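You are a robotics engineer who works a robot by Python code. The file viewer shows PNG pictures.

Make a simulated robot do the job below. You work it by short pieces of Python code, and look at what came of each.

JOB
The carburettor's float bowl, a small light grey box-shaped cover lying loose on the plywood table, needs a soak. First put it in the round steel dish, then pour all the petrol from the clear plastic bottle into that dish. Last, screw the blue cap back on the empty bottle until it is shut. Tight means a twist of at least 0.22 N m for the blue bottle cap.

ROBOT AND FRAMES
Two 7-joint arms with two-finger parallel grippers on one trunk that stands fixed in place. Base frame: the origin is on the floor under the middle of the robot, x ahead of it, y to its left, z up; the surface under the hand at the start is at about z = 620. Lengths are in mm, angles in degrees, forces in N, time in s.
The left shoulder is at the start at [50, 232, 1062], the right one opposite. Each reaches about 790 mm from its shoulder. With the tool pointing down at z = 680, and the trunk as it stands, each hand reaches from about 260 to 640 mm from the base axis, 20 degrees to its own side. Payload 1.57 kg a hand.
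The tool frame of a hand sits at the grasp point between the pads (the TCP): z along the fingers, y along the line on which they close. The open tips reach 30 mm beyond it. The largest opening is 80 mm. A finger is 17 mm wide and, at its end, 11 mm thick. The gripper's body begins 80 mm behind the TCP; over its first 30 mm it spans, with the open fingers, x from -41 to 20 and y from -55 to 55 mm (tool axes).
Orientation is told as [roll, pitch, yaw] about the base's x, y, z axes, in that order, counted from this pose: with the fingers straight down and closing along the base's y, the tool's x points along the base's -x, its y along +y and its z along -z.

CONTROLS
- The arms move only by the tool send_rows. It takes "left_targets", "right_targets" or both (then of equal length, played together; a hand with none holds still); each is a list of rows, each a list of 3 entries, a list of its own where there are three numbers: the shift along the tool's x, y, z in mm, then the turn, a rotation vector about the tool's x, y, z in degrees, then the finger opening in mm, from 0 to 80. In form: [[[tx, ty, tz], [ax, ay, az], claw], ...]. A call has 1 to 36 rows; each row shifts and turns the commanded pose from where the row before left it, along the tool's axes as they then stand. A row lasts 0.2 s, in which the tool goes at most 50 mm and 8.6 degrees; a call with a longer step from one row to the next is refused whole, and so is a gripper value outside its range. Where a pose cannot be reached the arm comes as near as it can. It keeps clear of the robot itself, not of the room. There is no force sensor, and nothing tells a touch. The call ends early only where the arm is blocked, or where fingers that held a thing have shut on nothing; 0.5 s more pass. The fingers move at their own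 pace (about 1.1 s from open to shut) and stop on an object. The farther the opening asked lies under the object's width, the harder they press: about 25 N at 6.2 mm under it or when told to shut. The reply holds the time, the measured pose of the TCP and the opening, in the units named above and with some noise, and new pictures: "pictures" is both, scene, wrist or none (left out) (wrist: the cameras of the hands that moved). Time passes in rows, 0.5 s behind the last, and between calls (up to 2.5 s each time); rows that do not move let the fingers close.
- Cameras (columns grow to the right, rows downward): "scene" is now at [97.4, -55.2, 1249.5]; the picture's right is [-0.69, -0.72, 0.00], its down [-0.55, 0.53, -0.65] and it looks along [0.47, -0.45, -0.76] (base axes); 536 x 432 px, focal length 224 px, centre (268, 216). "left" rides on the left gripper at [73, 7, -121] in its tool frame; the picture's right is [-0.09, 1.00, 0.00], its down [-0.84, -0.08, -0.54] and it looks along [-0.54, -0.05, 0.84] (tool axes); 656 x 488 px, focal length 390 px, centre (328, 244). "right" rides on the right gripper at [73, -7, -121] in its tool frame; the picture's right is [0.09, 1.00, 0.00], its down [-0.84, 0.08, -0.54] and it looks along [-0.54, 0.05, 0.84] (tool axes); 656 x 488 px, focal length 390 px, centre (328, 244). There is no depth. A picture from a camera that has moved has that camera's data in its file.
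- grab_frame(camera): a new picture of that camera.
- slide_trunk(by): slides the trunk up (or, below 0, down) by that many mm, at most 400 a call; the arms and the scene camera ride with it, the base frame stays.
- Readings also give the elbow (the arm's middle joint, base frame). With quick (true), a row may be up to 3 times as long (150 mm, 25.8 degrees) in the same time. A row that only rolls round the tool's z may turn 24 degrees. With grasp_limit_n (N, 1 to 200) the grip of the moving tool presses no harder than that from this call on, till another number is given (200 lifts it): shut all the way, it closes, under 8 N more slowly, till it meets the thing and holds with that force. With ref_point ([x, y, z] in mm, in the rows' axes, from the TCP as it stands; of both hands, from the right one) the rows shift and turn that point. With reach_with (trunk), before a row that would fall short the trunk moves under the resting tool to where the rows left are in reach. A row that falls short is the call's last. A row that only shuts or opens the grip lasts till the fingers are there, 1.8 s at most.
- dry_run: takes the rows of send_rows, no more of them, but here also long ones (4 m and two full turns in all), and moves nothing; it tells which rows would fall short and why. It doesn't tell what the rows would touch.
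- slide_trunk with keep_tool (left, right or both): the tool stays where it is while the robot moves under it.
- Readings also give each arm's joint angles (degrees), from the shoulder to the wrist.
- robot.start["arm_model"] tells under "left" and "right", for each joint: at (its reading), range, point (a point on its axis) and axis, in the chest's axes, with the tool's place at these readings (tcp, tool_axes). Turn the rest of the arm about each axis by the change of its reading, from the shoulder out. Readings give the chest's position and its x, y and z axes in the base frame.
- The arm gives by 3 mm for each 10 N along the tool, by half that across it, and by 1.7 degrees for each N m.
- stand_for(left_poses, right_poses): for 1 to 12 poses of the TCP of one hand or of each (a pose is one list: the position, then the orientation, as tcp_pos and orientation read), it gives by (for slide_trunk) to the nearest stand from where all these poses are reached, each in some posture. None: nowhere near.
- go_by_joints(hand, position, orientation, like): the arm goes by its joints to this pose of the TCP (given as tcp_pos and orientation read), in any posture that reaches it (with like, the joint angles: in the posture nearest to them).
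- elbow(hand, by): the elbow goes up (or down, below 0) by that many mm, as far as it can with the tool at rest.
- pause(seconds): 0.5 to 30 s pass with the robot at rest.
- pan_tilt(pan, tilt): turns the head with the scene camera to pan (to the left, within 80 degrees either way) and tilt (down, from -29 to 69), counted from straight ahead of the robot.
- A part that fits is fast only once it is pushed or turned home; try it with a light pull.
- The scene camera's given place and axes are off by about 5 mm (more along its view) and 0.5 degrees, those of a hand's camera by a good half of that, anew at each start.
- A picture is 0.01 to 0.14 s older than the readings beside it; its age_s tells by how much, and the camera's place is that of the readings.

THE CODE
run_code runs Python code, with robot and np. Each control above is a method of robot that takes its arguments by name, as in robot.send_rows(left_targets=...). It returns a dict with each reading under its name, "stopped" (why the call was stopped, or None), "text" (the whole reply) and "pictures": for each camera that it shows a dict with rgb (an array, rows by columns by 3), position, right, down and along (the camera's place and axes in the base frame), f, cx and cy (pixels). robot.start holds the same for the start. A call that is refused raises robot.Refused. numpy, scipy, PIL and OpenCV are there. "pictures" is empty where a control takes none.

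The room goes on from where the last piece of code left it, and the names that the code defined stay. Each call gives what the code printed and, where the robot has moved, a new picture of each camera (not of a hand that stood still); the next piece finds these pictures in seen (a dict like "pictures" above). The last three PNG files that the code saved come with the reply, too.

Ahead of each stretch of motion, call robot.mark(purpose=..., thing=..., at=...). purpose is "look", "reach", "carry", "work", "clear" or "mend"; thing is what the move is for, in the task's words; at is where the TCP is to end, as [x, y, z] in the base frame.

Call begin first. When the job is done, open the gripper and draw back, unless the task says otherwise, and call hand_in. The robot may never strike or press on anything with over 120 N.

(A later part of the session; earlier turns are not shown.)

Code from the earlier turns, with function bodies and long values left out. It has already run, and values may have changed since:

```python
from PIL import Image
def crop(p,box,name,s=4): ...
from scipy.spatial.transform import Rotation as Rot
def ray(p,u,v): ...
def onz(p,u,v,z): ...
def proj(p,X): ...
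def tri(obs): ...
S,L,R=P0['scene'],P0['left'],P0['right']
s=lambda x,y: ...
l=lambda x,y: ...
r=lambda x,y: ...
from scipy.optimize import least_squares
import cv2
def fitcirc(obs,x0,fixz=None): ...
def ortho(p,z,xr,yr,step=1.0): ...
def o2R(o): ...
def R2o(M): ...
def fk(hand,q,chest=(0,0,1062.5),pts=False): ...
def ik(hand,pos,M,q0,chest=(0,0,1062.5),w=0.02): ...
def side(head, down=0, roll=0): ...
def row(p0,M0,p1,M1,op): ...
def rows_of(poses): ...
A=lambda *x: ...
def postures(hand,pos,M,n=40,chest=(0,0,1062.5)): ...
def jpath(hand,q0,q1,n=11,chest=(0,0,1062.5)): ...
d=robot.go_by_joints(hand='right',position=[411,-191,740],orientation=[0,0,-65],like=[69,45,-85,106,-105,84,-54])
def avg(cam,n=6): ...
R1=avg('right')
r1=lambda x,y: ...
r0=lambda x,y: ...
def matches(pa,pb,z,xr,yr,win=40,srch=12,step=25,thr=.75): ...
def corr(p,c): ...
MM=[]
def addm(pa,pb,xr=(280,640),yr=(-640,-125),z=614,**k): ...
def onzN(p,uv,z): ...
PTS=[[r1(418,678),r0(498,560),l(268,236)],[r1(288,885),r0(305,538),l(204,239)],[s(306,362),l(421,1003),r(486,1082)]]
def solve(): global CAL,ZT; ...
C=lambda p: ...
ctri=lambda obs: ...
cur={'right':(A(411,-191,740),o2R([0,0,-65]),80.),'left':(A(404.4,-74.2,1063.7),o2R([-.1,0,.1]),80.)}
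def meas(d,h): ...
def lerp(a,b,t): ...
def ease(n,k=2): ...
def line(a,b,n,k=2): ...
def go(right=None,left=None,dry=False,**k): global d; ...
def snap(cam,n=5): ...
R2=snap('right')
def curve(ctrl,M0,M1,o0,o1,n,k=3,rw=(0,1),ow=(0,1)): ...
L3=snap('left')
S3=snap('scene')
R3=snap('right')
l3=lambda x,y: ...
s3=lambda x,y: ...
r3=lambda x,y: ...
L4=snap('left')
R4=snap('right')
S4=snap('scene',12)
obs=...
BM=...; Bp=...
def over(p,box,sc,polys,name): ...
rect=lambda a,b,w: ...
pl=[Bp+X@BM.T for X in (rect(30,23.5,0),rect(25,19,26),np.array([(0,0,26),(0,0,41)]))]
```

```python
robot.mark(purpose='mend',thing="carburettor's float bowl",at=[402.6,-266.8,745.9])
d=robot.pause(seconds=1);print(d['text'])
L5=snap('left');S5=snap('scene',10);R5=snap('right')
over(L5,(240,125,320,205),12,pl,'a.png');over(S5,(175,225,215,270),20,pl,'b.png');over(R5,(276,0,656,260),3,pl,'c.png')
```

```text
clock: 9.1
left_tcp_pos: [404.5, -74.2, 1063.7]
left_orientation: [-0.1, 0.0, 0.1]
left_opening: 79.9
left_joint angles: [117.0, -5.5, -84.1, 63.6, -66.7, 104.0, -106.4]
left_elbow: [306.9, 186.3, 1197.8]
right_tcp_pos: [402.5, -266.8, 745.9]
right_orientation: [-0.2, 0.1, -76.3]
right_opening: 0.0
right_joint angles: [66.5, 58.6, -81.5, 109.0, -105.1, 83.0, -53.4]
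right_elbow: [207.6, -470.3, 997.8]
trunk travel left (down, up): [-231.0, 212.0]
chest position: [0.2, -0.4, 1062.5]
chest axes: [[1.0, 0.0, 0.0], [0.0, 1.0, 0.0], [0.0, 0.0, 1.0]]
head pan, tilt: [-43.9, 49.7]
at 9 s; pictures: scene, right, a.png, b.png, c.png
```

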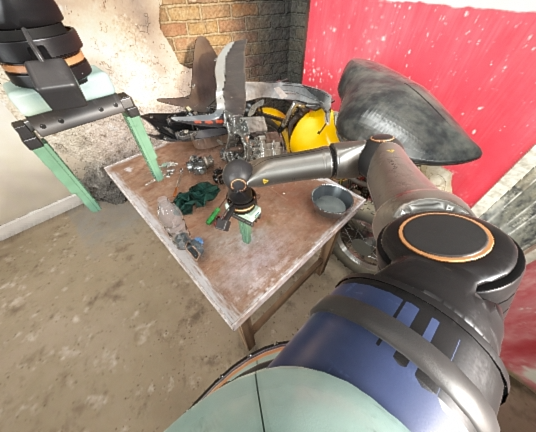

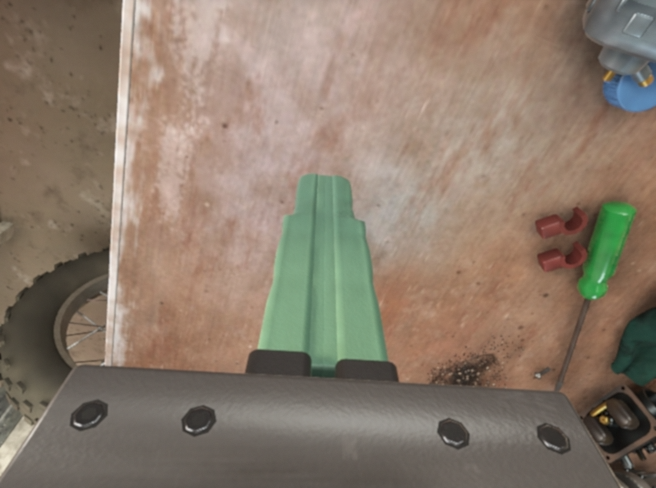

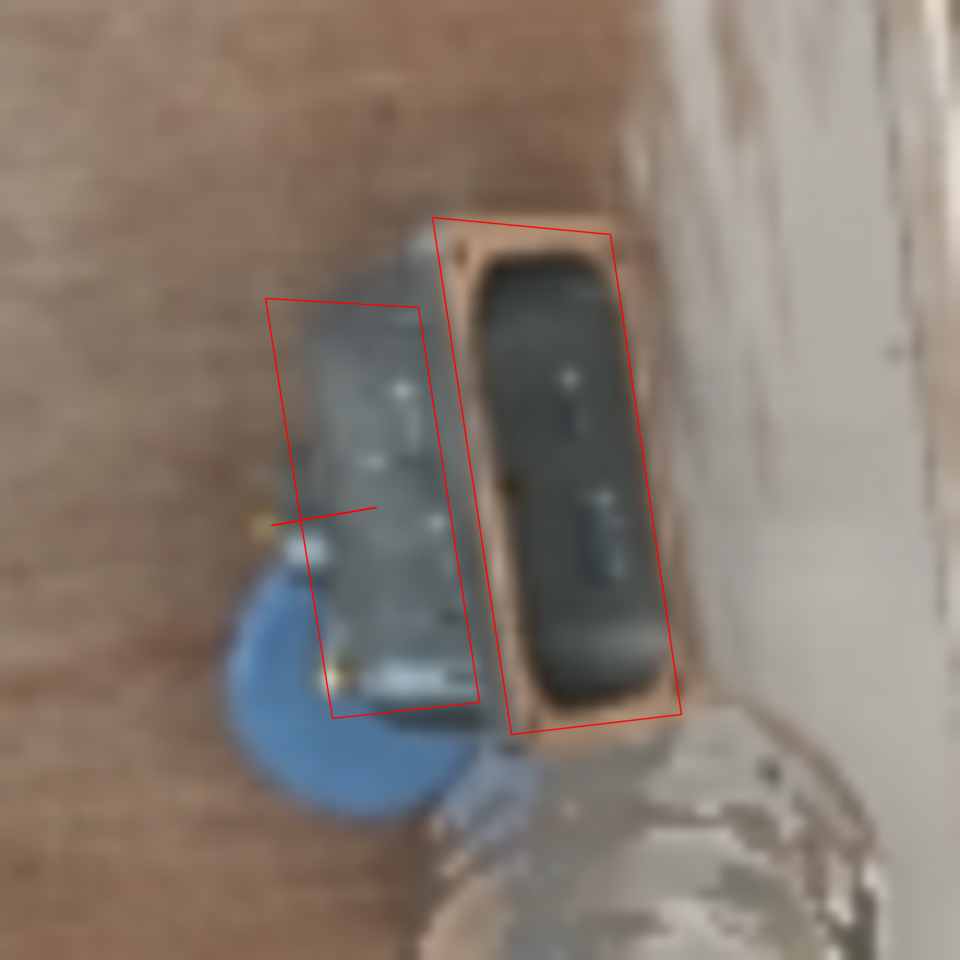

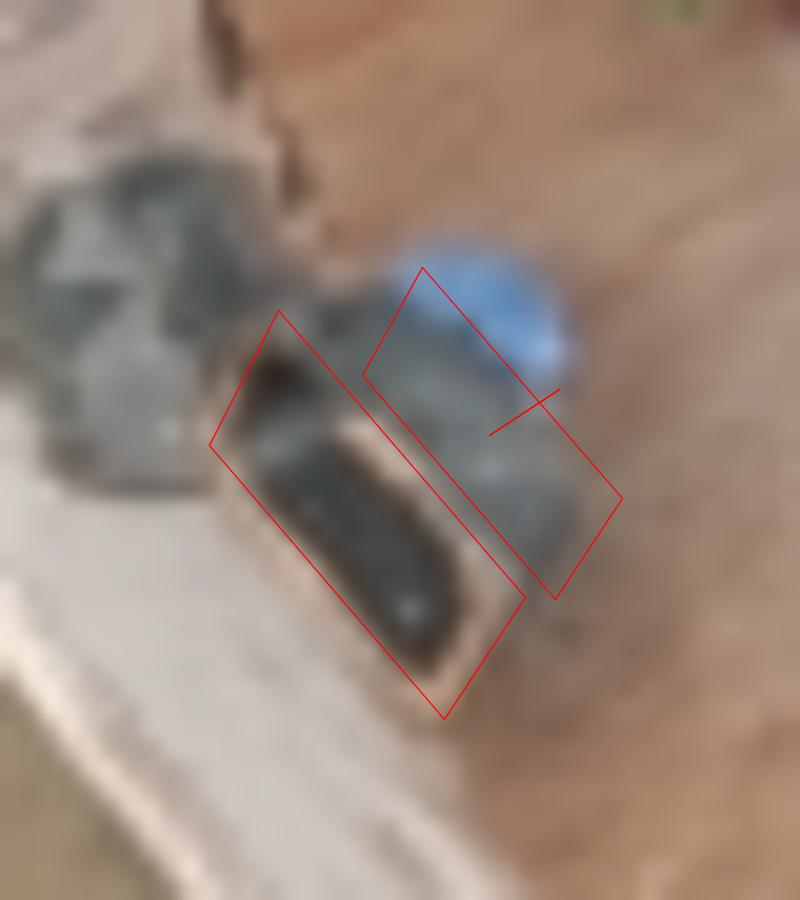

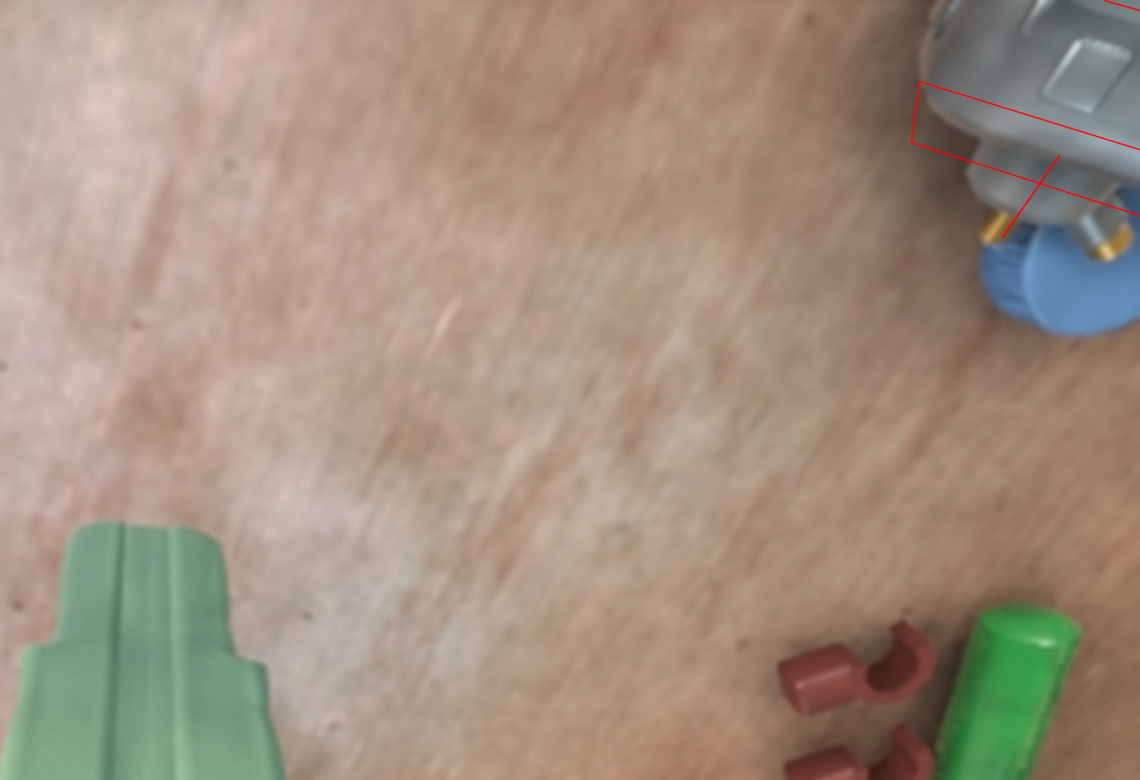

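```python
l5=lambda x,y:(L5,240+x/12,125+y/12)
s5=lambda x,y:(S5,175+x/20,225+y/20)
obs=[(A(-26.8,20.3,0),[l5(460,252)]),(A(-26.8,-20.3,0),[l5(619,255)]),(A(26.8,-20.3,0),[l5(680,688)]),(A(26.8,20.3,0),[l5(530,722)]),(A(0,0,41),[l5(257,525),r3(405,635)]),(A(18.6,-8.8,40),[l5(335,677),r3(735,660)]),(A(0,0,0),[s5(358,515)]),(A(-29,-22.5,0),[s5(425,705)]),(A(-29,22.5,0),[s5(503,580)])]
def fitbowl(obs):
    def res(x):
        M=Rot.from_rotvec(x[3:]).as_matrix()
        return np.r_[np.concatenate([proj(C(p),x[:3]+M@X)-[u,v] for X,oo in obs for p,u,v in oo]),((x[:3]+M@A(-28,-23.3,2))[2]-ZT)*.3]
    f=least_squares(res,[532,-146,648,1.9,0,0],loss='soft_l1');M=Rot.from_rotvec(f.x[3:]).as_matrix()
    print(f.x[:3].round(1),f.fun.round(1));print(M.T.round(3));return f.x[:3],M
Bp,BM=fitbowl(obs)
def bgrasp(Bp,BM,ang=30,v0=6,u0=-1.5,past=9):
    u,v,w=BM.T;a=np.radians(ang);z=-v*np.cos(a)-w*np.sin(a);M=np.stack([np.cross(u,z),u,z],1)
    return Bp+BM@A(u0,v0,1.5)-z*(30-past),M
gp,gM=bgrasp(Bp,BM);print(gp,gM.T.round(2),R2o(gM))
pre=(gp-gM[:,2]*62,gM,68.);print(pre[0])
cur['right']=meas(d,'right')
P=line(cur['right'],pre,9);P=[(p,M,68.) for p,M,o in P]
go(right=P+[(gp,gM,68.)],dry=True)
```

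```text
[ 533.5 -147.   646.3] [-0.5  0.2 -1.5  0.3 -1.2  0.3 -0.5 -0.4  0.9  0.1  5.9 -0.9 -0.2 -0.5
 -0.7  0.1 -0.1 -0.1  0.7  0.1  0.2  0.3 -0.9]
[[ 0.927  0.049  0.373]
 [-0.342 -0.303  0.889]
 [ 0.157 -0.952 -0.264]]
[ 525.7010566  -165.87675063  664.0388068 ] [[-0.31  0.67  0.67]
 [ 0.93  0.05  0.37]
 [ 0.22  0.74 -0.64]] [ 30.30329936  42.33688582 -65.4719425 ]
[ 512.20653179 -211.66153925  703.60711396]
right_targets 10 max 62.0 7.2
every row is in reach
at 9 s; pictures: scene
```

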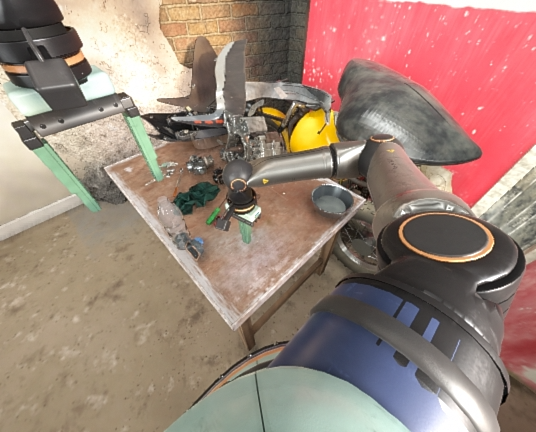

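```python
robot.mark(purpose='mend',thing="carburettor's float bowl",at=gp.round(0).tolist())
go(right=P)
R6=snap('right');L6=snap('left')
pl=[Bp+X@BM.T for X in (rect(30,23.5,0),np.array([(0,0,26),(0,0,41)]))]
over(R6,(230,70,480,270),5,pl,'a.png')
```

```text
t 11.3 stopped None chest [0.2, -0.4, 1062.5]
right cmd [ 512.2 -211.7  703.6] [ 30.3  42.3 -65.5] meas [509.4, -211.9, 705.5] [30.4, 42.4, -65.2] 67.1 q [45.4, 49.3, -62.6, 72.9, -62.4, 52.2, -107.9] el [203.8, -445.0, 923.9] rot err [ 0.09 -0.04  0.21]
at 11 s; pictures: scene, right, a.png
```

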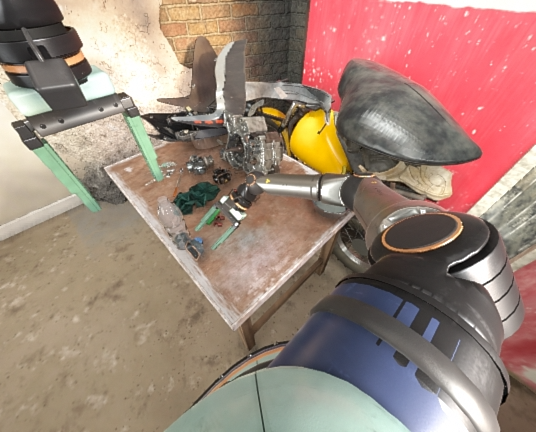

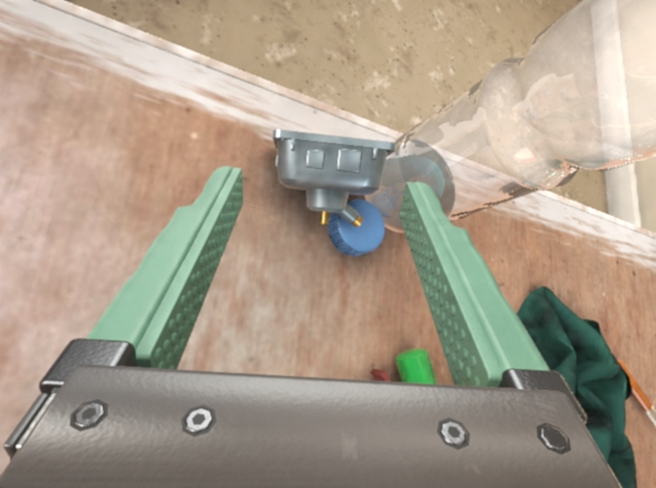

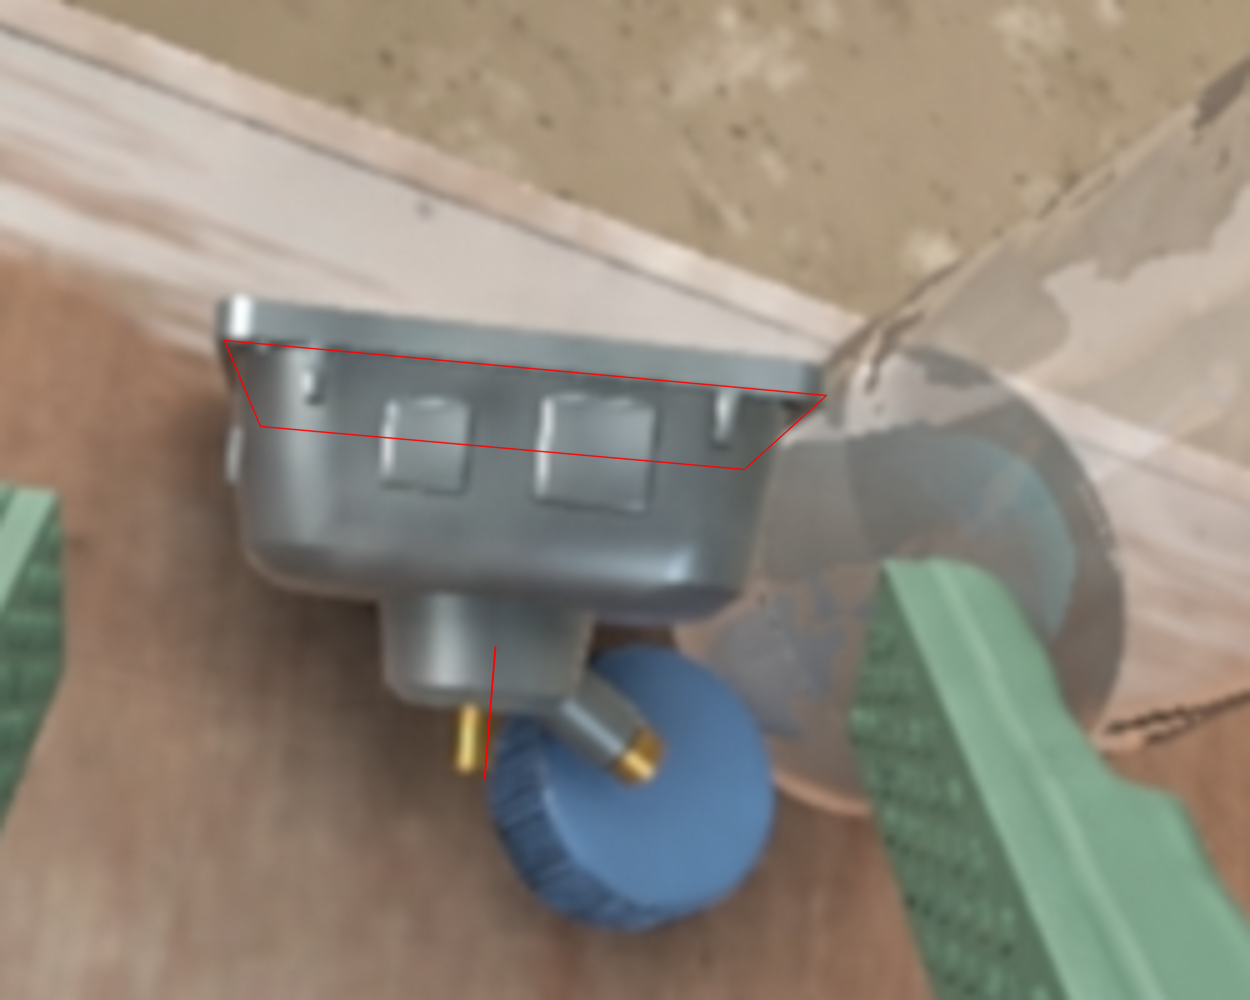

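```python
r6=lambda x,y:(R6,230+x/5,70+y/5)
print('screw',ctri([r6(467,768),l5(257,525),r3(405,635)]))
print('tube',ctri([r6(643,762),l5(335,677),r3(735,660)]))
# joint fit, two poses, free model
O1={'ha':[r1(212,173),r0(628,190),(R2,277.5,122.3)],'hd':[r1(701,231),(R2,381,131.5)],'s':[r1(418,678),r0(498,560),l(268,236),(R2,322,237)],'t':[r1(288,895),r0(305,538),l(204,239),(R2,295,277)]}
O2={'hd':[l5(460,252)],'ha':[l5(619,255)],'hb':[l5(680,688)],'hc':[l5(530,722)],'s':[l5(257,525),r3(405,635),r6(467,768)],'t':[l5(335,677),r3(735,660),r6(643,762)],'c':[s5(358,515)],'A':[r6(224,296),s5(503,580)],'D':[r6(821,362)],'B':[s5(425,705)]}
def model(m):
    a,b=m[0],m[1]
    return {'ha':A(-a,-b,2),'hd':A(-a,b,2),'hb':A(a,-b,2),'hc':A(a,b,2),'s':m[2:5],'t':m[5:8],'c':A(0,0,0),'A':A(-a-3,b+2,0),'D':A(a+3,b+2,0),'B':A(-a-2.5,-b-2.5,0)}
def res(x):
    md=model(x[9:]);M1=Rot.from_euler('z',x[8],degrees=True).as_matrix();M=Rot.from_rotvec(x[3:6]).as_matrix();o=[]
    for k,oo in O1.items():
        X=md[k]+([0,0,1.5] if k[0]=='h' else 0)
        for p,u,v in oo:o+=list(proj(C(p),A(x[6],x[7],ZT)+M1@X)-[u,v])
    for k,oo in O2.items():
        X=md[k]-([0,0,2] if k[0]=='h' else 0)
        for p,u,v in oo:o+=list(proj(C(p),x[:3]+M@X)-[u,v])
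    return np.array(o)
f=least_squares(res,[532,-146,648,1.9,0,0,409.5,-191.3,-65.9,26.8,20.3,0,0,41,18.6,-8.8,40],loss='soft_l1')
Bp,BM=f.x[:3],Rot.from_rotvec(f.x[3:6]).as_matrix()
print(f.x.round(1),f.fun.round(1));print(BM.T.round(3))
hl=f.x[9]+3.3
for X in rect(hl,23.5,0):print(X,(Bp+BM@X).round(1))
crop(R6,(356,0,656,260),'a.png',4)
crop(L6,(240,170,330,300),'b.png',8)
```

```text
screw (array([ 537.3, -186.8,  637.2]), [[0.5, 1.8], [-0.0, -1.1], [3.0, -0.5]])
tube (array([ 558.7, -180.8,  637.9]), [[0.2, 1.4], [-0.1, -0.6], [2.2, -0.9]])
[ 5.309e+02 -1.453e+02  6.509e+02  1.900e+00 -2.000e-01  4.000e-01
  4.093e+02 -1.910e+02 -6.600e+01  2.640e+01  2.030e+01 -7.000e-01
 -2.000e-01  4.400e+01  1.920e+01 -8.600e+00  4.130e+01] [ 0.   0.6 -0.   0.6 -0.2 -0.5  0.1  0.6 -0.1 -0.2 -0.1 -0.3  0.9  0.9
  0.  -0.4 -0.   0.1 -0.1 -0.2 -0.2  0.8 -0.3  0.5 -0.1 -0.   0.3 -0.4
 -0.3 -0.2 -0.7 -0.3 -0.4 -1.1 -0.4 -1.3  2.6 -0.3 -0.1  1.5 -0.6 -1.
  1.  -0.5 -0.7  1.4 -0.5 -0.1 -0.  -0.  -0.1  0.6  0.4  0.1  0.1  0.4]
[[ 0.929  0.029  0.37 ]
 [-0.343 -0.316  0.885]
 [ 0.143 -0.948 -0.283]]
[-29.708887  23.5        0.      ] [ 495.3 -153.6  660.7]
[29.708887 23.5       0.      ] [ 550.5 -151.9  682.7]
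[ 29.708887 -23.5        0.      ] [ 566.6 -137.   641.1]
[-29.708887 -23.5        0.      ] [ 511.4 -138.8  619.1]
at 11 s; pictures: a.png, b.png
```

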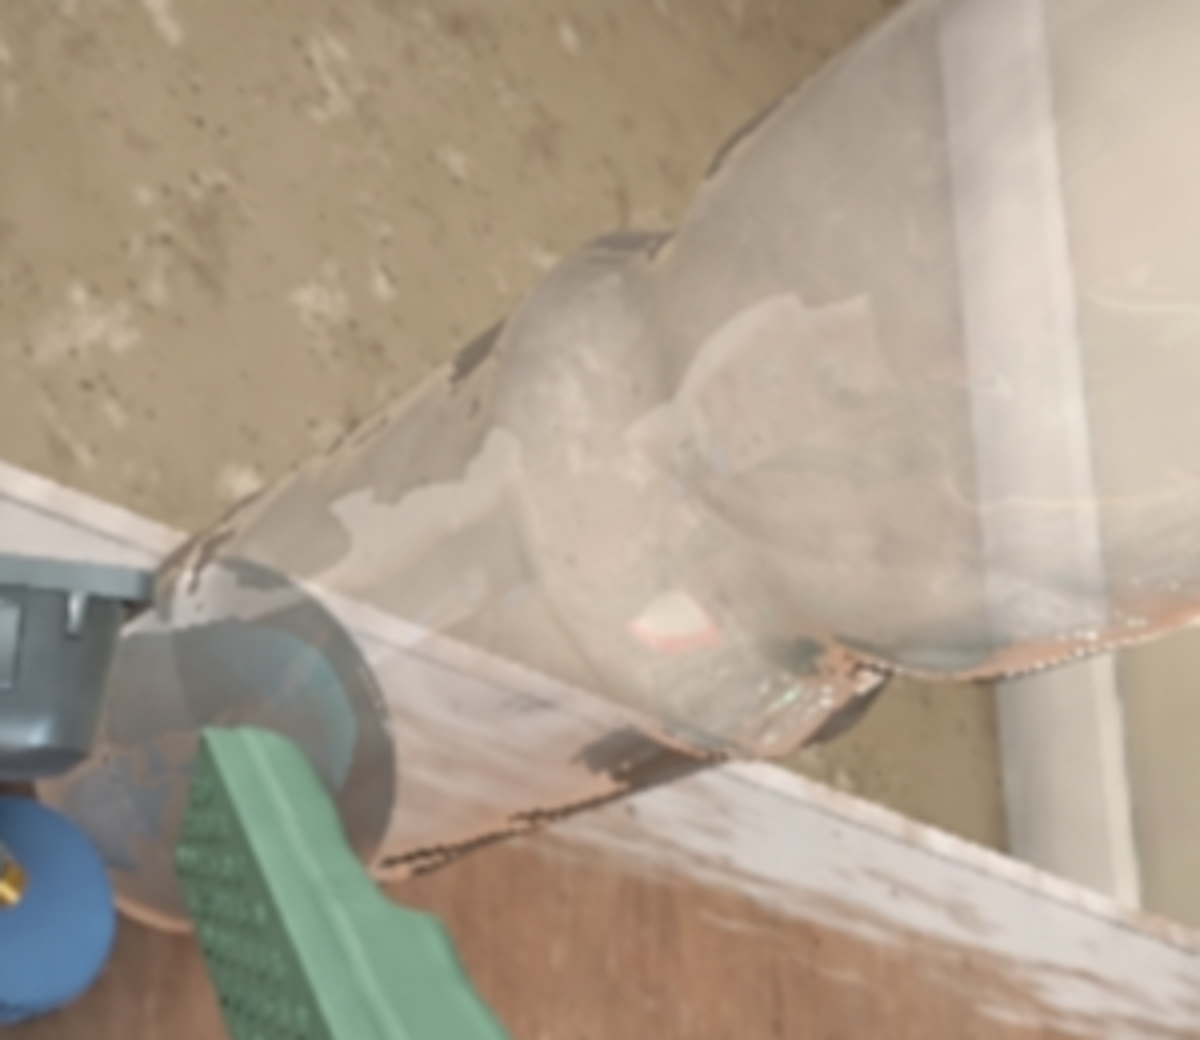

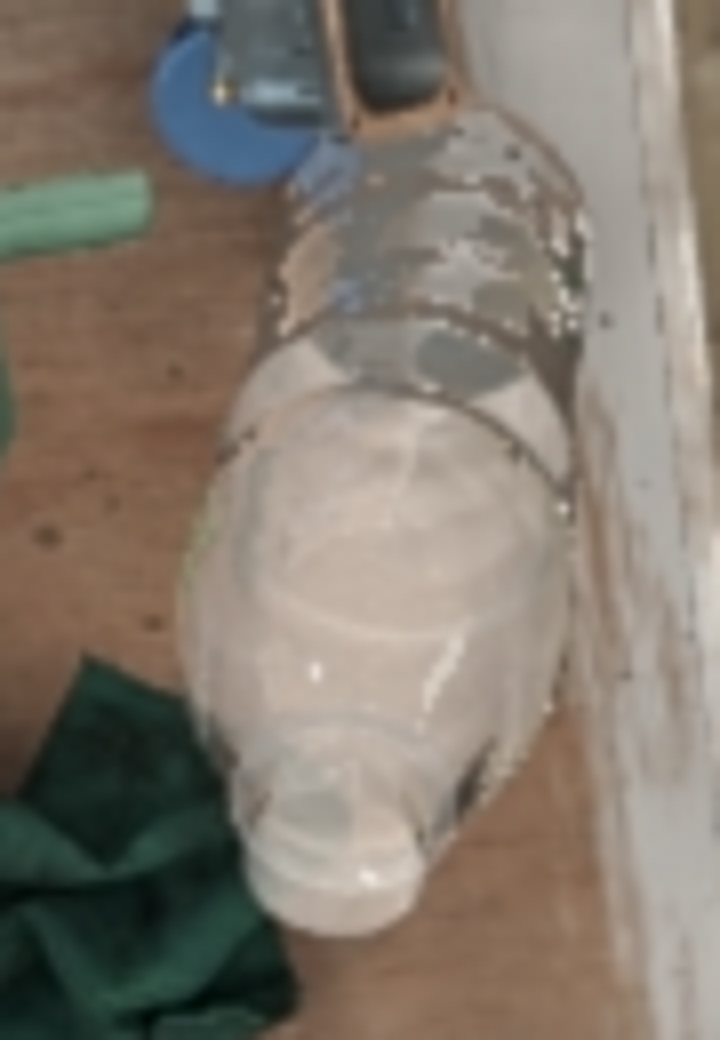

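```python
def sil(p,u,v,ax):
    o,dv=ray(C(p),u,v);t=((np.array(ax)-o[:2])@dv[:2])/(dv[:2]@dv[:2]);X=o+t*dv
    n=A(-dv[1],dv[0]);n/=np.linalg.norm(n);return round(float(X[2]-ZT),1),round(float((X[:2]-ax)@n),1)
ax=A(603,-147.5)
up=[(160,565),(230,510),(330,445),(420,385),(500,320),(545,270),(600,236),(670,232),(705,170),(770,105),(840,50),(910,0)]
lo=[(390,882),(480,855),(580,815),(680,778),(730,760),(790,755),(850,722),(892,675),(960,682),(1060,665),(1190,625)]
print([sil(R6,356+x/4,y/4,ax) for x,y in up]);print([sil(R6,356+x/4,y/4,ax) for x,y in lo])
print([sil(L6,240+x/8,170+y/8,ax) for x,y in [(287,190),(270,280),(252,350),(225,420),(200,500),(178,600),(190,700),(235,790),(247,870)]])
print([sil(L6,240+x/8,170+y/8,ax) for x,y in [(590,230),(585,320),(578,400),(576,480),(576,560),(565,670),(530,755),(465,830),(425,885)]])
print('mouth',ctri([(L6,240+335/8,170+885/8),s3(122,135)]))
capR=[r6(*p)[1:] for p in [(660,647),(720,678),(760,735),(774,800),(755,865),(700,905),(640,900),(580,860),(548,790),(550,730)]]
capL=[l5(*p)[1:] for p in [(262,585),(225,680),(250,765),(310,812),(380,823),(440,800)]]
print(fitcirc([(C(R6),capR),(C(L5),capL)],[565,-180,630,17]))
cap2=np.array([(175,530),(215,410),(320,320),(470,265),(600,260),(720,300),(790,380),(795,490),(720,615),(600,695),(450,740),(300,725),(205,660)])/9+[455,235]
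cap2b=np.array([(90,380),(125,280),(220,180),(330,122),(470,100),(580,128)])/9+[455,235]
print('cap bottom',fitcirc([(C(R2),cap2b)],[510,-190,630,17],ZT))
for z in (630,632,634):print(z,fitcirc([(C(R2),cap2)],[510,-190,630,17],z))
def fingerpts(op):
    o=[]
    for sy in(-1,1):
        for z in np.arange(-80,31,2.):
            th=11 if z>9 else 15
            for x in(-8.5,0,8.5):
                for y in (op/2,op/2+th):o.append((x,sy*y,z))
    return np.array(o)
for ang in (30,40):
  for v0 in(0,4,8):
    gp,gM=bgrasp(Bp,BM,ang,v0,-1,9);X=gp+fingerpts(67)@gM.T
    print(ang,v0,gp.round(1),'min r to bottle axis',np.linalg.norm(X[:,:2]-ax,axis=1).min().round(1),'min z',X[:,2].min().round(1))
```

```text
[(25.4, 35.9), (43.4, 36.4), (63.9, 35.6), (80.0, 35.1), (93.4, 35.8), (101.3, 37.4), (108.3, 36.8), (114.2, 32.8), (120.5, 36.0), (128.5, 37.4), (135.7, 37.6), (142.1, 37.5)]
[(36.4, -24.4), (54.1, -24.9), (71.5, -24.1), (86.6, -23.8), (93.4, -23.8), (100.5, -25.5), (107.9, -24.1), (113.6, -20.8), (119.8, -23.9), (128.9, -25.6), (139.8, -25.9)]
[(-1.7, -31.3), (37.0, -30.1), (65.0, -30.0), (92.0, -31.5), (119.6, -32.2), (150.1, -31.5), (175.0, -25.9), (193.9, -16.3), (211.7, -12.2)]
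[(-7.9, 30.5), (31.6, 30.8), (63.3, 30.6), (92.4, 31.2), (119.1, 32.1), (152.4, 31.5), (175.7, 27.1), (195.3, 18.3), (209.1, 13.4)]
mouth (array([ 604.1, -147.7,  827.7]), [[-0.4, 0.0], [-0.2, 0.1]])
(array([ 563.4, -179.8,  634.3,   15.9]), np.float64(0.7557754793310512))
cap bottom (array([ 508.5, -190.3,  630. ,   16.1]), np.float64(0.1780312817296261))
630 (array([ 509.8, -191.2, 1462.7,   16.4]), np.float64(0.45409083614910767))
632 (array([ 507.9, -190.4,  630. ,   16.2]), np.float64(0.4540908475465301))
634 (array([ 506.1, -189.5,  630. ,   15.9]), np.float64(0.4540908553225636))
30 0 [ 525.5 -162.5  663.2] min r to bottle axis 27.1 min z 622.1
30 4 [ 524.1 -163.8  666.7] min r to bottle axis 28.3 min z 625.7
30 8 [ 522.8 -165.   670.3] min r to bottle axis 29.7 min z 629.2
40 0 [ 526.6 -164.7  660.5] min r to bottle axis 27.6 min z 622.5
40 4 [ 525.3 -165.9  664. ] min r to bottle axis 28.8 min z 626.0
40 8 [ 523.9 -167.2  667.6] min r to bottle axis 30.0 min z 629.5
at 11 s; pictures: none, as the robot has not moved
```

```python
def addc(pa,pb,xr=(280,640),yr=(-640,-90),**k):
    mm=matches(C(pa),C(pb),ZT,xr,yr,**{'step':18,'srch':8,'win':30,**k})
    if len(mm)>3: MM.append((pa,pb,np.array([m[0] for m in mm]),np.array([m[1] for m in mm])))
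    print(len(mm),np.median([m[3] for m in mm],0).round(1) if mm else None)
for pa,pb in [(R1,R2),(R,R2),(R5,R2),(R5,R1),(R,R5),(R5,R6),(R1,R6),(L5,R6),(L5,R5),(R2,R6)]:addc(pa,pb)
solve()
for o in PTS:print(ctri(o))
print(fitcirc([(C(R6),capR),(C(L5),capL)],[565,-180,630,17]))
print([sil(R6,356+x/4,y/4,ax) for x,y in up]);print([sil(R6,356+x/4,y/4,ax) for x,y in lo])
print([sil(L6,240+x/8,170+y/8,ax) for x,y in [(287,190),(270,280),(252,350),(225,420),(200,500),(178,600),(190,700),(235,790),(247,870)]])
print([sil(L6,240+x/8,170+y/8,ax) for x,y in [(590,230),(585,320),(578,400),(576,480),(576,560),(565,670),(530,755),(465,830),(425,885)]])
```

```text
17 [-1.3 -0.5]
24 [0.3 0. ]
14 [0.4 0.6]
43 [1.6 0.1]
138 [-0.4 -0.3]
9 [1.  2.1]
3 [-0.2  1.3]
19 [-0.8  1.3]
78 [-1.7 -0.2]
5 [1.1 2.4]
right [2.23 1.71 0.02 0.13 0.   0.12] [0.3  0.42 0.74 0.06 0.07 0.1 ]
left [-0.21  0.76 -3.16  0.16  0.05  0.03] [0.4  0.51 1.11 0.09 0.1  0.1 ]
scene [  2.13  -0.78 -11.49   0.54   0.15   0.15] [3.   3.2  2.21 0.24 0.22 0.19]
z 618.5 0.8 tip [ 8.38  0.85 30.07] med res 0.08
(array([ 408.4, -190.7,  659.8]), [[-1.0, -0.7], [-0.3, 0.6], [0.2, -0.1]])
(array([ 408. , -211.4,  658.6]), [[-1.2, -0.6], [-0.2, 0.4], [0.2, 0.2]])
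(array([ 585.6, -151.4,  832.6]), [[-0.2, -0.2], [-0.1, -0.3], [-0.2, -0.3]])
(array([ 563.7, -179.8,  634.3,   16. ]), np.float64(0.6076424726097187))
[(25.5, 36.0), (43.6, 36.5), (64.3, 35.6), (80.4, 35.1), (94.0, 35.8), (101.9, 37.4), (109.0, 36.8), (114.9, 32.8), (121.2, 35.9), (129.4, 37.4), (136.6, 37.6), (143.1, 37.5)]
[(36.6, -24.8), (54.4, -25.3), (71.9, -24.6), (87.1, -24.3), (93.9, -24.2), (101.1, -26.0), (108.6, -24.6), (114.3, -21.3), (120.5, -24.4), (129.7, -26.1), (140.7, -26.4)]
[(-3.7, -31.1), (35.3, -29.9), (63.6, -29.9), (90.7, -31.4), (118.6, -32.1), (149.3, -31.4), (174.4, -25.8), (193.4, -16.2), (211.3, -12.2)]
[(-9.4, 31.1), (30.3, 31.3), (62.2, 31.0), (91.5, 31.6), (118.4, 32.6), (151.8, 31.9), (175.3, 27.4), (194.9, 18.6), (208.8, 13.6)]
at 11 s; pictures: none, as the robot has not moved
```

```python
ax0=A(585.6,-151.4)
print([sil(R1,500+x/4,150+y/4,ax0) for x,y in [(110,290),(160,385),(260,495),(350,598),(435,700),(480,775),(560,830),(620,940)]])
print([sil(R1,500+x/4,150+y/4,ax0) for x,y in [(400,80),(450,100),(510,143),(560,172),(620,212)]])
print([sil(*r(x,y),ax0) for x,y in [(283,660),(292,730),(312,800),(335,900),(365,975),(410,1030),(447,1075)]])
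print([sil(L,220+x/6,100+y/6,ax0) for x,y in [(305,520),(288,615),(255,690),(220,820),(265,1015),(538,550),(526,660),(519,800),(402,1020)]])
th=np.linspace(0,2*np.pi,48)
circ=lambda c,r,z:np.stack([c[0]+r*np.cos(th),c[1]+r*np.sin(th),z+0*th],1)
prof=[(0,27),(12,30.5),(40,30.5),(101,31.5),(114,27),(140,32),(213,13)]
S6=snap('scene',12)
over(R6,(356,0,656,260),4,[circ(ax,r_,ZT+z) for z,r_ in prof],'a.png')
over(R1,(480,140,656,400),4,[circ(ax0,r_,ZT+z) for z,r_ in prof[:-1]],'b.png')
over(S6,(150,185,230,275),10,[circ(ax,r_,ZT+z) for z,r_ in prof],'c.png')
```

```text
[(-10.6, -25.2), (18.2, -29.1), (50.3, -28.3), (74.7, -28.0), (94.9, -28.1), (107.0, -29.8), (117.4, -26.9), (131.6, -29.6)]
[(-2.1, 31.0), (9.7, 32.5), (25.2, 32.0), (36.1, 32.3), (48.7, 32.2)]
[(-4.6, -24.2), (40.4, -27.9), (81.4, -27.4), (132.1, -28.5), (166.3, -25.4), (190.6, -16.6), (209.2, -10.0)]
[(8.8, -31.1), (61.7, -28.6), (101.7, -31.0), (157.5, -30.4), (216.3, -12.3), (-2.1, 30.7), (61.1, 30.2), (127.4, 31.5), (210.4, 13.1)]
at 11 s; pictures: a.png, b.png, c.png
```

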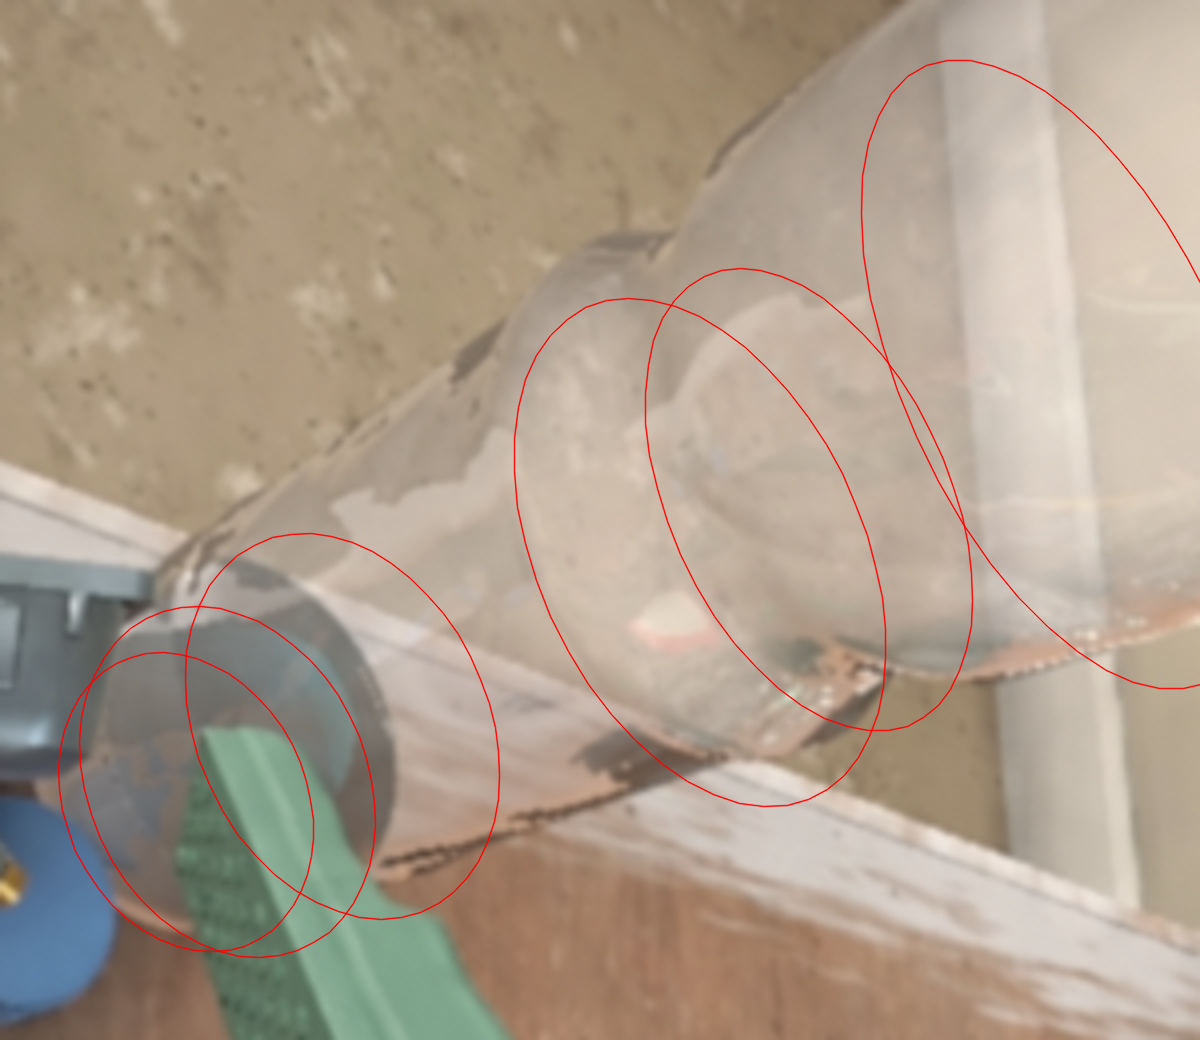

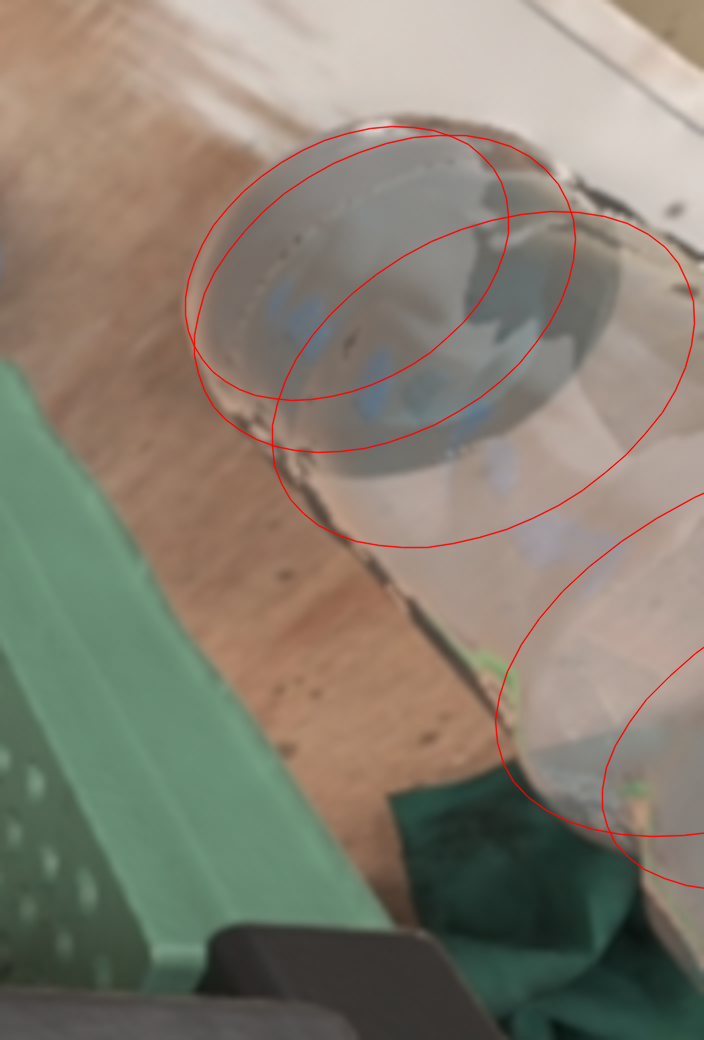

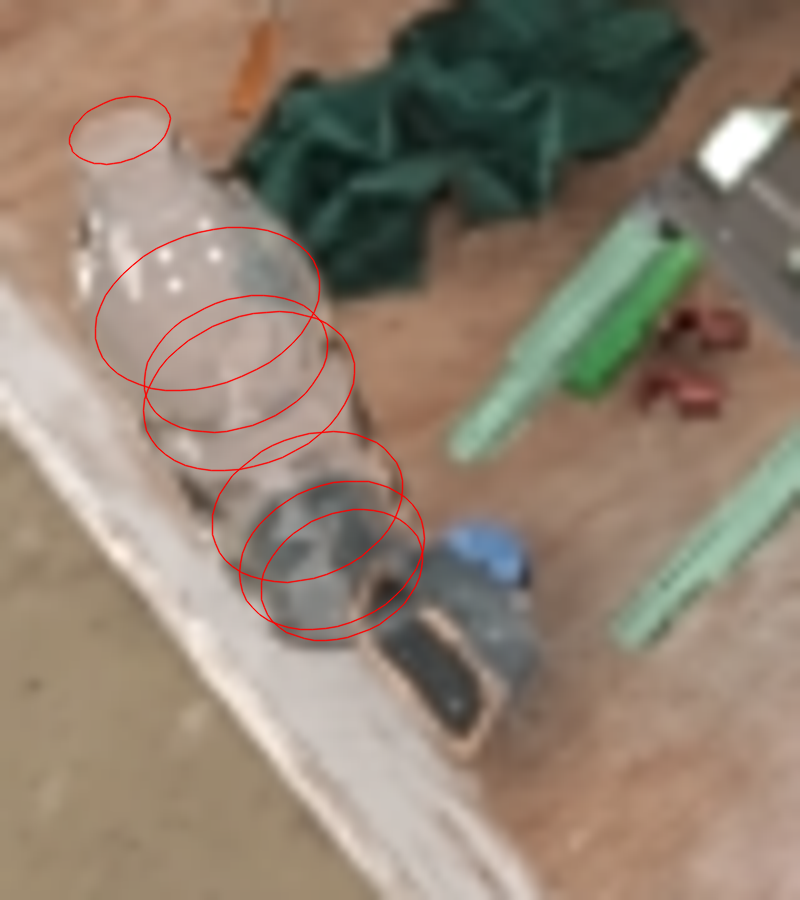

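```python
ax=A(596.5,-145.3)
f=least_squares(res,f.x,loss='soft_l1');Bp,BM=f.x[:3],Rot.from_rotvec(f.x[3:6]).as_matrix();print(Bp.round(1),BM.T.round(3),f.x[9:].round(1))
def bg2(ang,vt,xt,u0):
    u,v,w=BM.T;a=np.radians(ang);z=-v*np.cos(a)-w*np.sin(a);M=np.stack([np.cross(u,z),u,z],1)
    return Bp+BM@A(u0,vt,1.8)-M@A(xt,0,30),M
for ang in (30,40,50):
  for vt in(6,9,12):
    gp,gM=bg2(ang,vt,-5,-1.2);X=gp+fingerpts(64)@gM.T
    rr=np.linalg.norm(X[:,:2]-ax,axis=1)
    print(ang,vt,gp.round(1),'min r',rr.min().round(1),X[rr.argmin()].round(0),'min z',X[:,2].min().round(1))
# flange ends as seen by the hand camera, in bowl frame
for pt in [(217,318),(826,380)]:
    o,dv=ray(C(R6),*r6(*pt)[1:]);t=((Bp+BM[:,1]*20.5-o)@BM[:,1])/(dv@BM[:,1]);print((BM.T@(o+t*dv-Bp)).round(1))
```

```text
[ 530.7 -144.8  651.5] [[ 0.928  0.033  0.372]
 [-0.341 -0.333  0.879]
 [ 0.153 -0.942 -0.298]] [26.6 20.5 -0.5 -0.2 44.1 19.8 -8.6 41.4]
30 6 [ 519.8 -168.   677.6] min r 28.0 [ 569. -149.  669.] min z 637.3
30 9 [ 518.7 -169.   680.3] min r 29.2 [ 568. -150.  672.] min z 640.0
30 12 [ 517.7 -170.   682.9] min r 30.4 [ 567. -151.  675.] min z 642.6
40 6 [ 521.3 -171.8  674.2] min r 27.8 [ 569. -149.  669.] min z 637.0
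40 9 [ 520.3 -172.8  676.8] min r 29.0 [ 568. -150.  672.] min z 639.6
40 12 [ 519.2 -173.8  679.5] min r 30.2 [ 567. -151.  674.] min z 642.3
50 6 [ 523.  -174.8  670.2] min r 27.7 [ 569. -148.  669.] min z 636.7
50 9 [ 522.  -175.8  672.8] min r 28.8 [ 568. -149.  671.] min z 639.4
50 12 [ 520.9 -176.8  675.5] min r 30.0 [ 567. -150.  674.] min z 642.0
[-30.5  20.5   1.7]
[30.6 20.5  1.4]
at 11 s; pictures: none, as the robot has not moved
```

```python
gp,gM=bg2(40,10.5,-5,-1.8)
m=meas(d,'right');cur['right']=(m[0],m[1],68.)
T=(gp-gM[:,2]*16,gM,68.)
go(right=line(cur['right'],T,5))
R7=snap('right');L7=snap('left')
m=meas(d,'right')
print('in bowl frame',(BM.T@(m[0]-Bp)).round(1),(BM.T@(T[0]-Bp)).round(1))
pl=[Bp+X@BM.T for X in (rect(30.4,23.5,0),np.array([(0,0,26),(0,0,44)]))]+[gp+np.array([(8.5,sy*33.5,30),(-8.5,sy*33.5,30),(-8.5,sy*33.5,15),(8.5,sy*33.5,15)])@gM.T for sy in(-1,1)]
over(R7,(200,110,460,300),5,pl,'a.png');crop(L7,(230,115,330,225),'b.png',9)
```

```text
t 12.7 stopped None chest [0.2, -0.4, 1062.5]
right cmd [ 516.6 -187.1  685.7] [ 37.7  52.5 -56.5] meas [517.9, -188.3, 683.7] [37.4, 52.4, -56.4] 67.1 q [42.7, 38.7, -57.1, 55.3, -52.5, 62.0, -123.5] el [217.9, -402.0, 891.4] rot err [-0.15  0.09  0.31]
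in bowl frame [-1.3 47.2 29.5] [-1.8 49.  27.5]
at 13 s; pictures: scene, right, a.png, b.png
```

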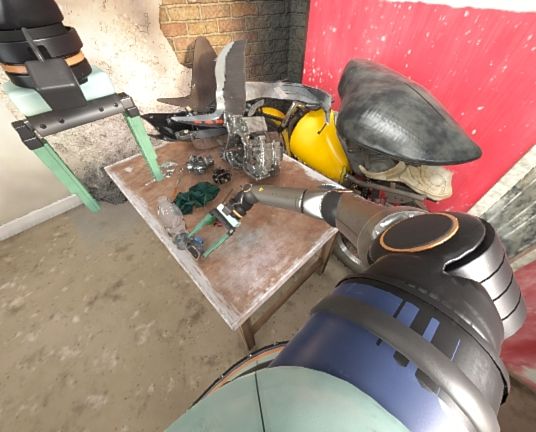

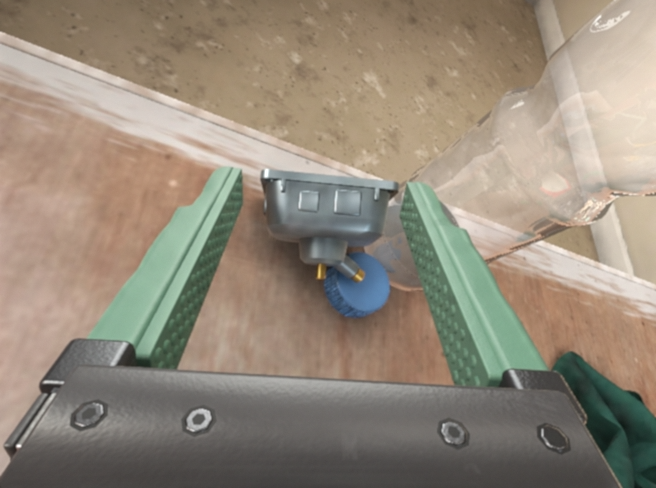

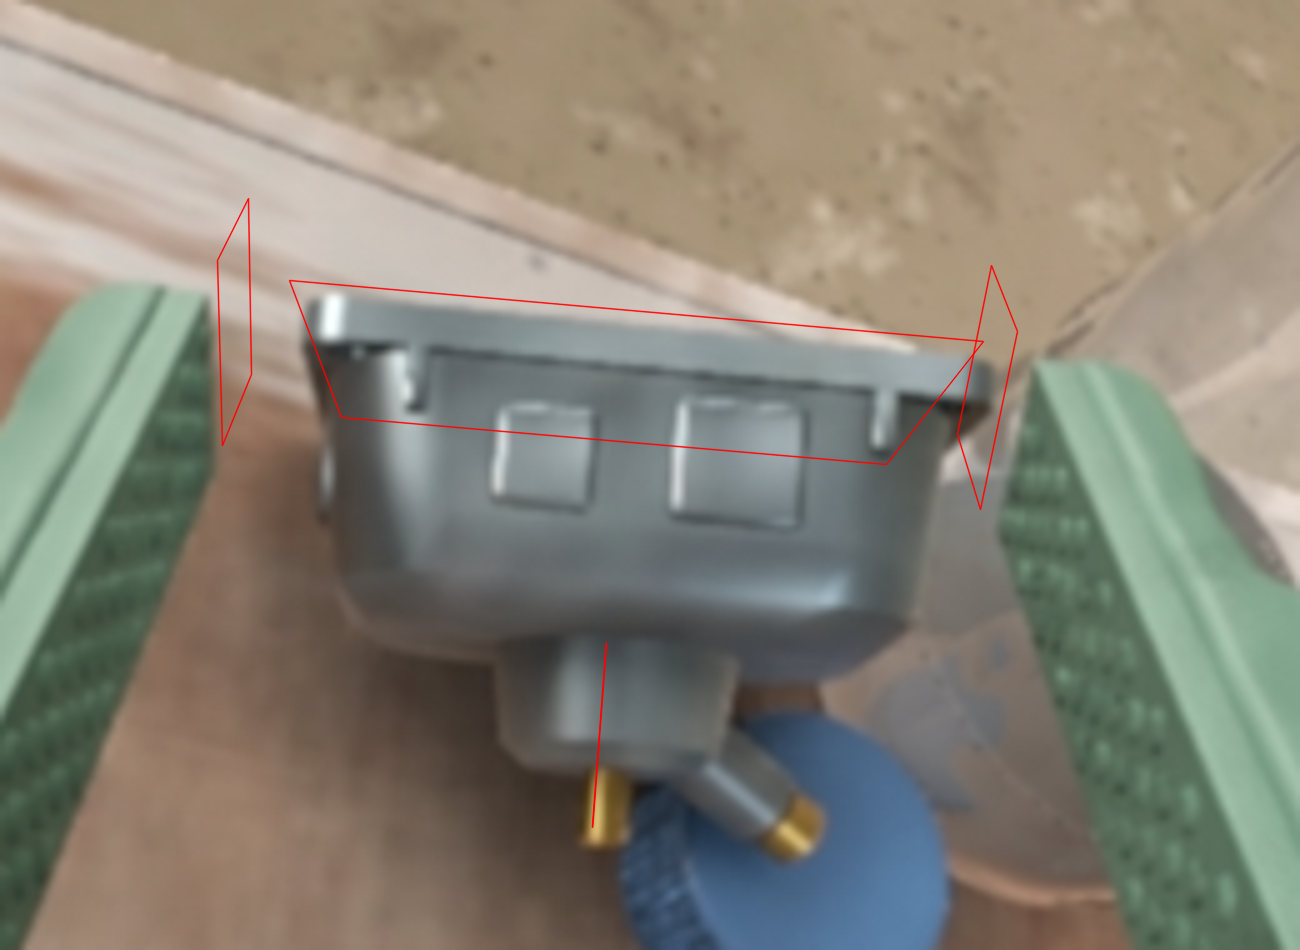

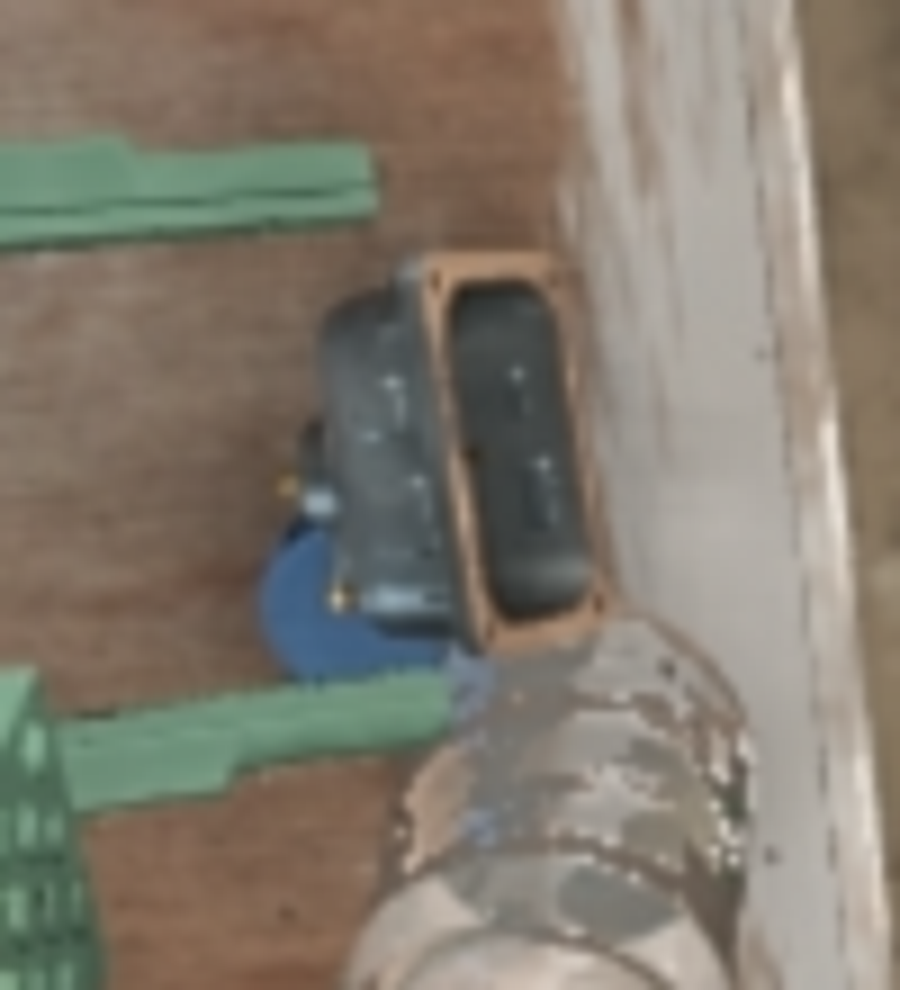

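```python
c=cur['right'];T=(c[0]+c[1]@A(1.0,0,16),c[1],68.)
go(right=line(c,T,3)+[(T[0],T[1],0.)],grasp_limit_n=10)
m=meas(d,'right');print((BM.T@(m[0]+m[1]@A(-5,0,30)-Bp)).round(1))
R8=snap('right');L8=snap('left')
crop(R8,(200,110,460,320),'a.png',5);crop(L8,(230,115,330,300),'b.png',6)
```

```text
t 15.0 stopped None chest [0.0, -0.3, 1062.6]
right cmd [ 518.8 -172.8  678.7] [ 37.7  52.5 -56.5] meas [521.1, -173.6, 677.6] [38.0, 52.4, -56.1] 49.0 q [42.6, 36.5, -57.3, 54.2, -52.9, 60.7, -123.9] el [226.2, -393.9, 889.2] rot err [ 0.05 -0.22  0.13]
[-0.1  9.7  2.4]
at 15 s; pictures: scene, right, a.png, b.png
```

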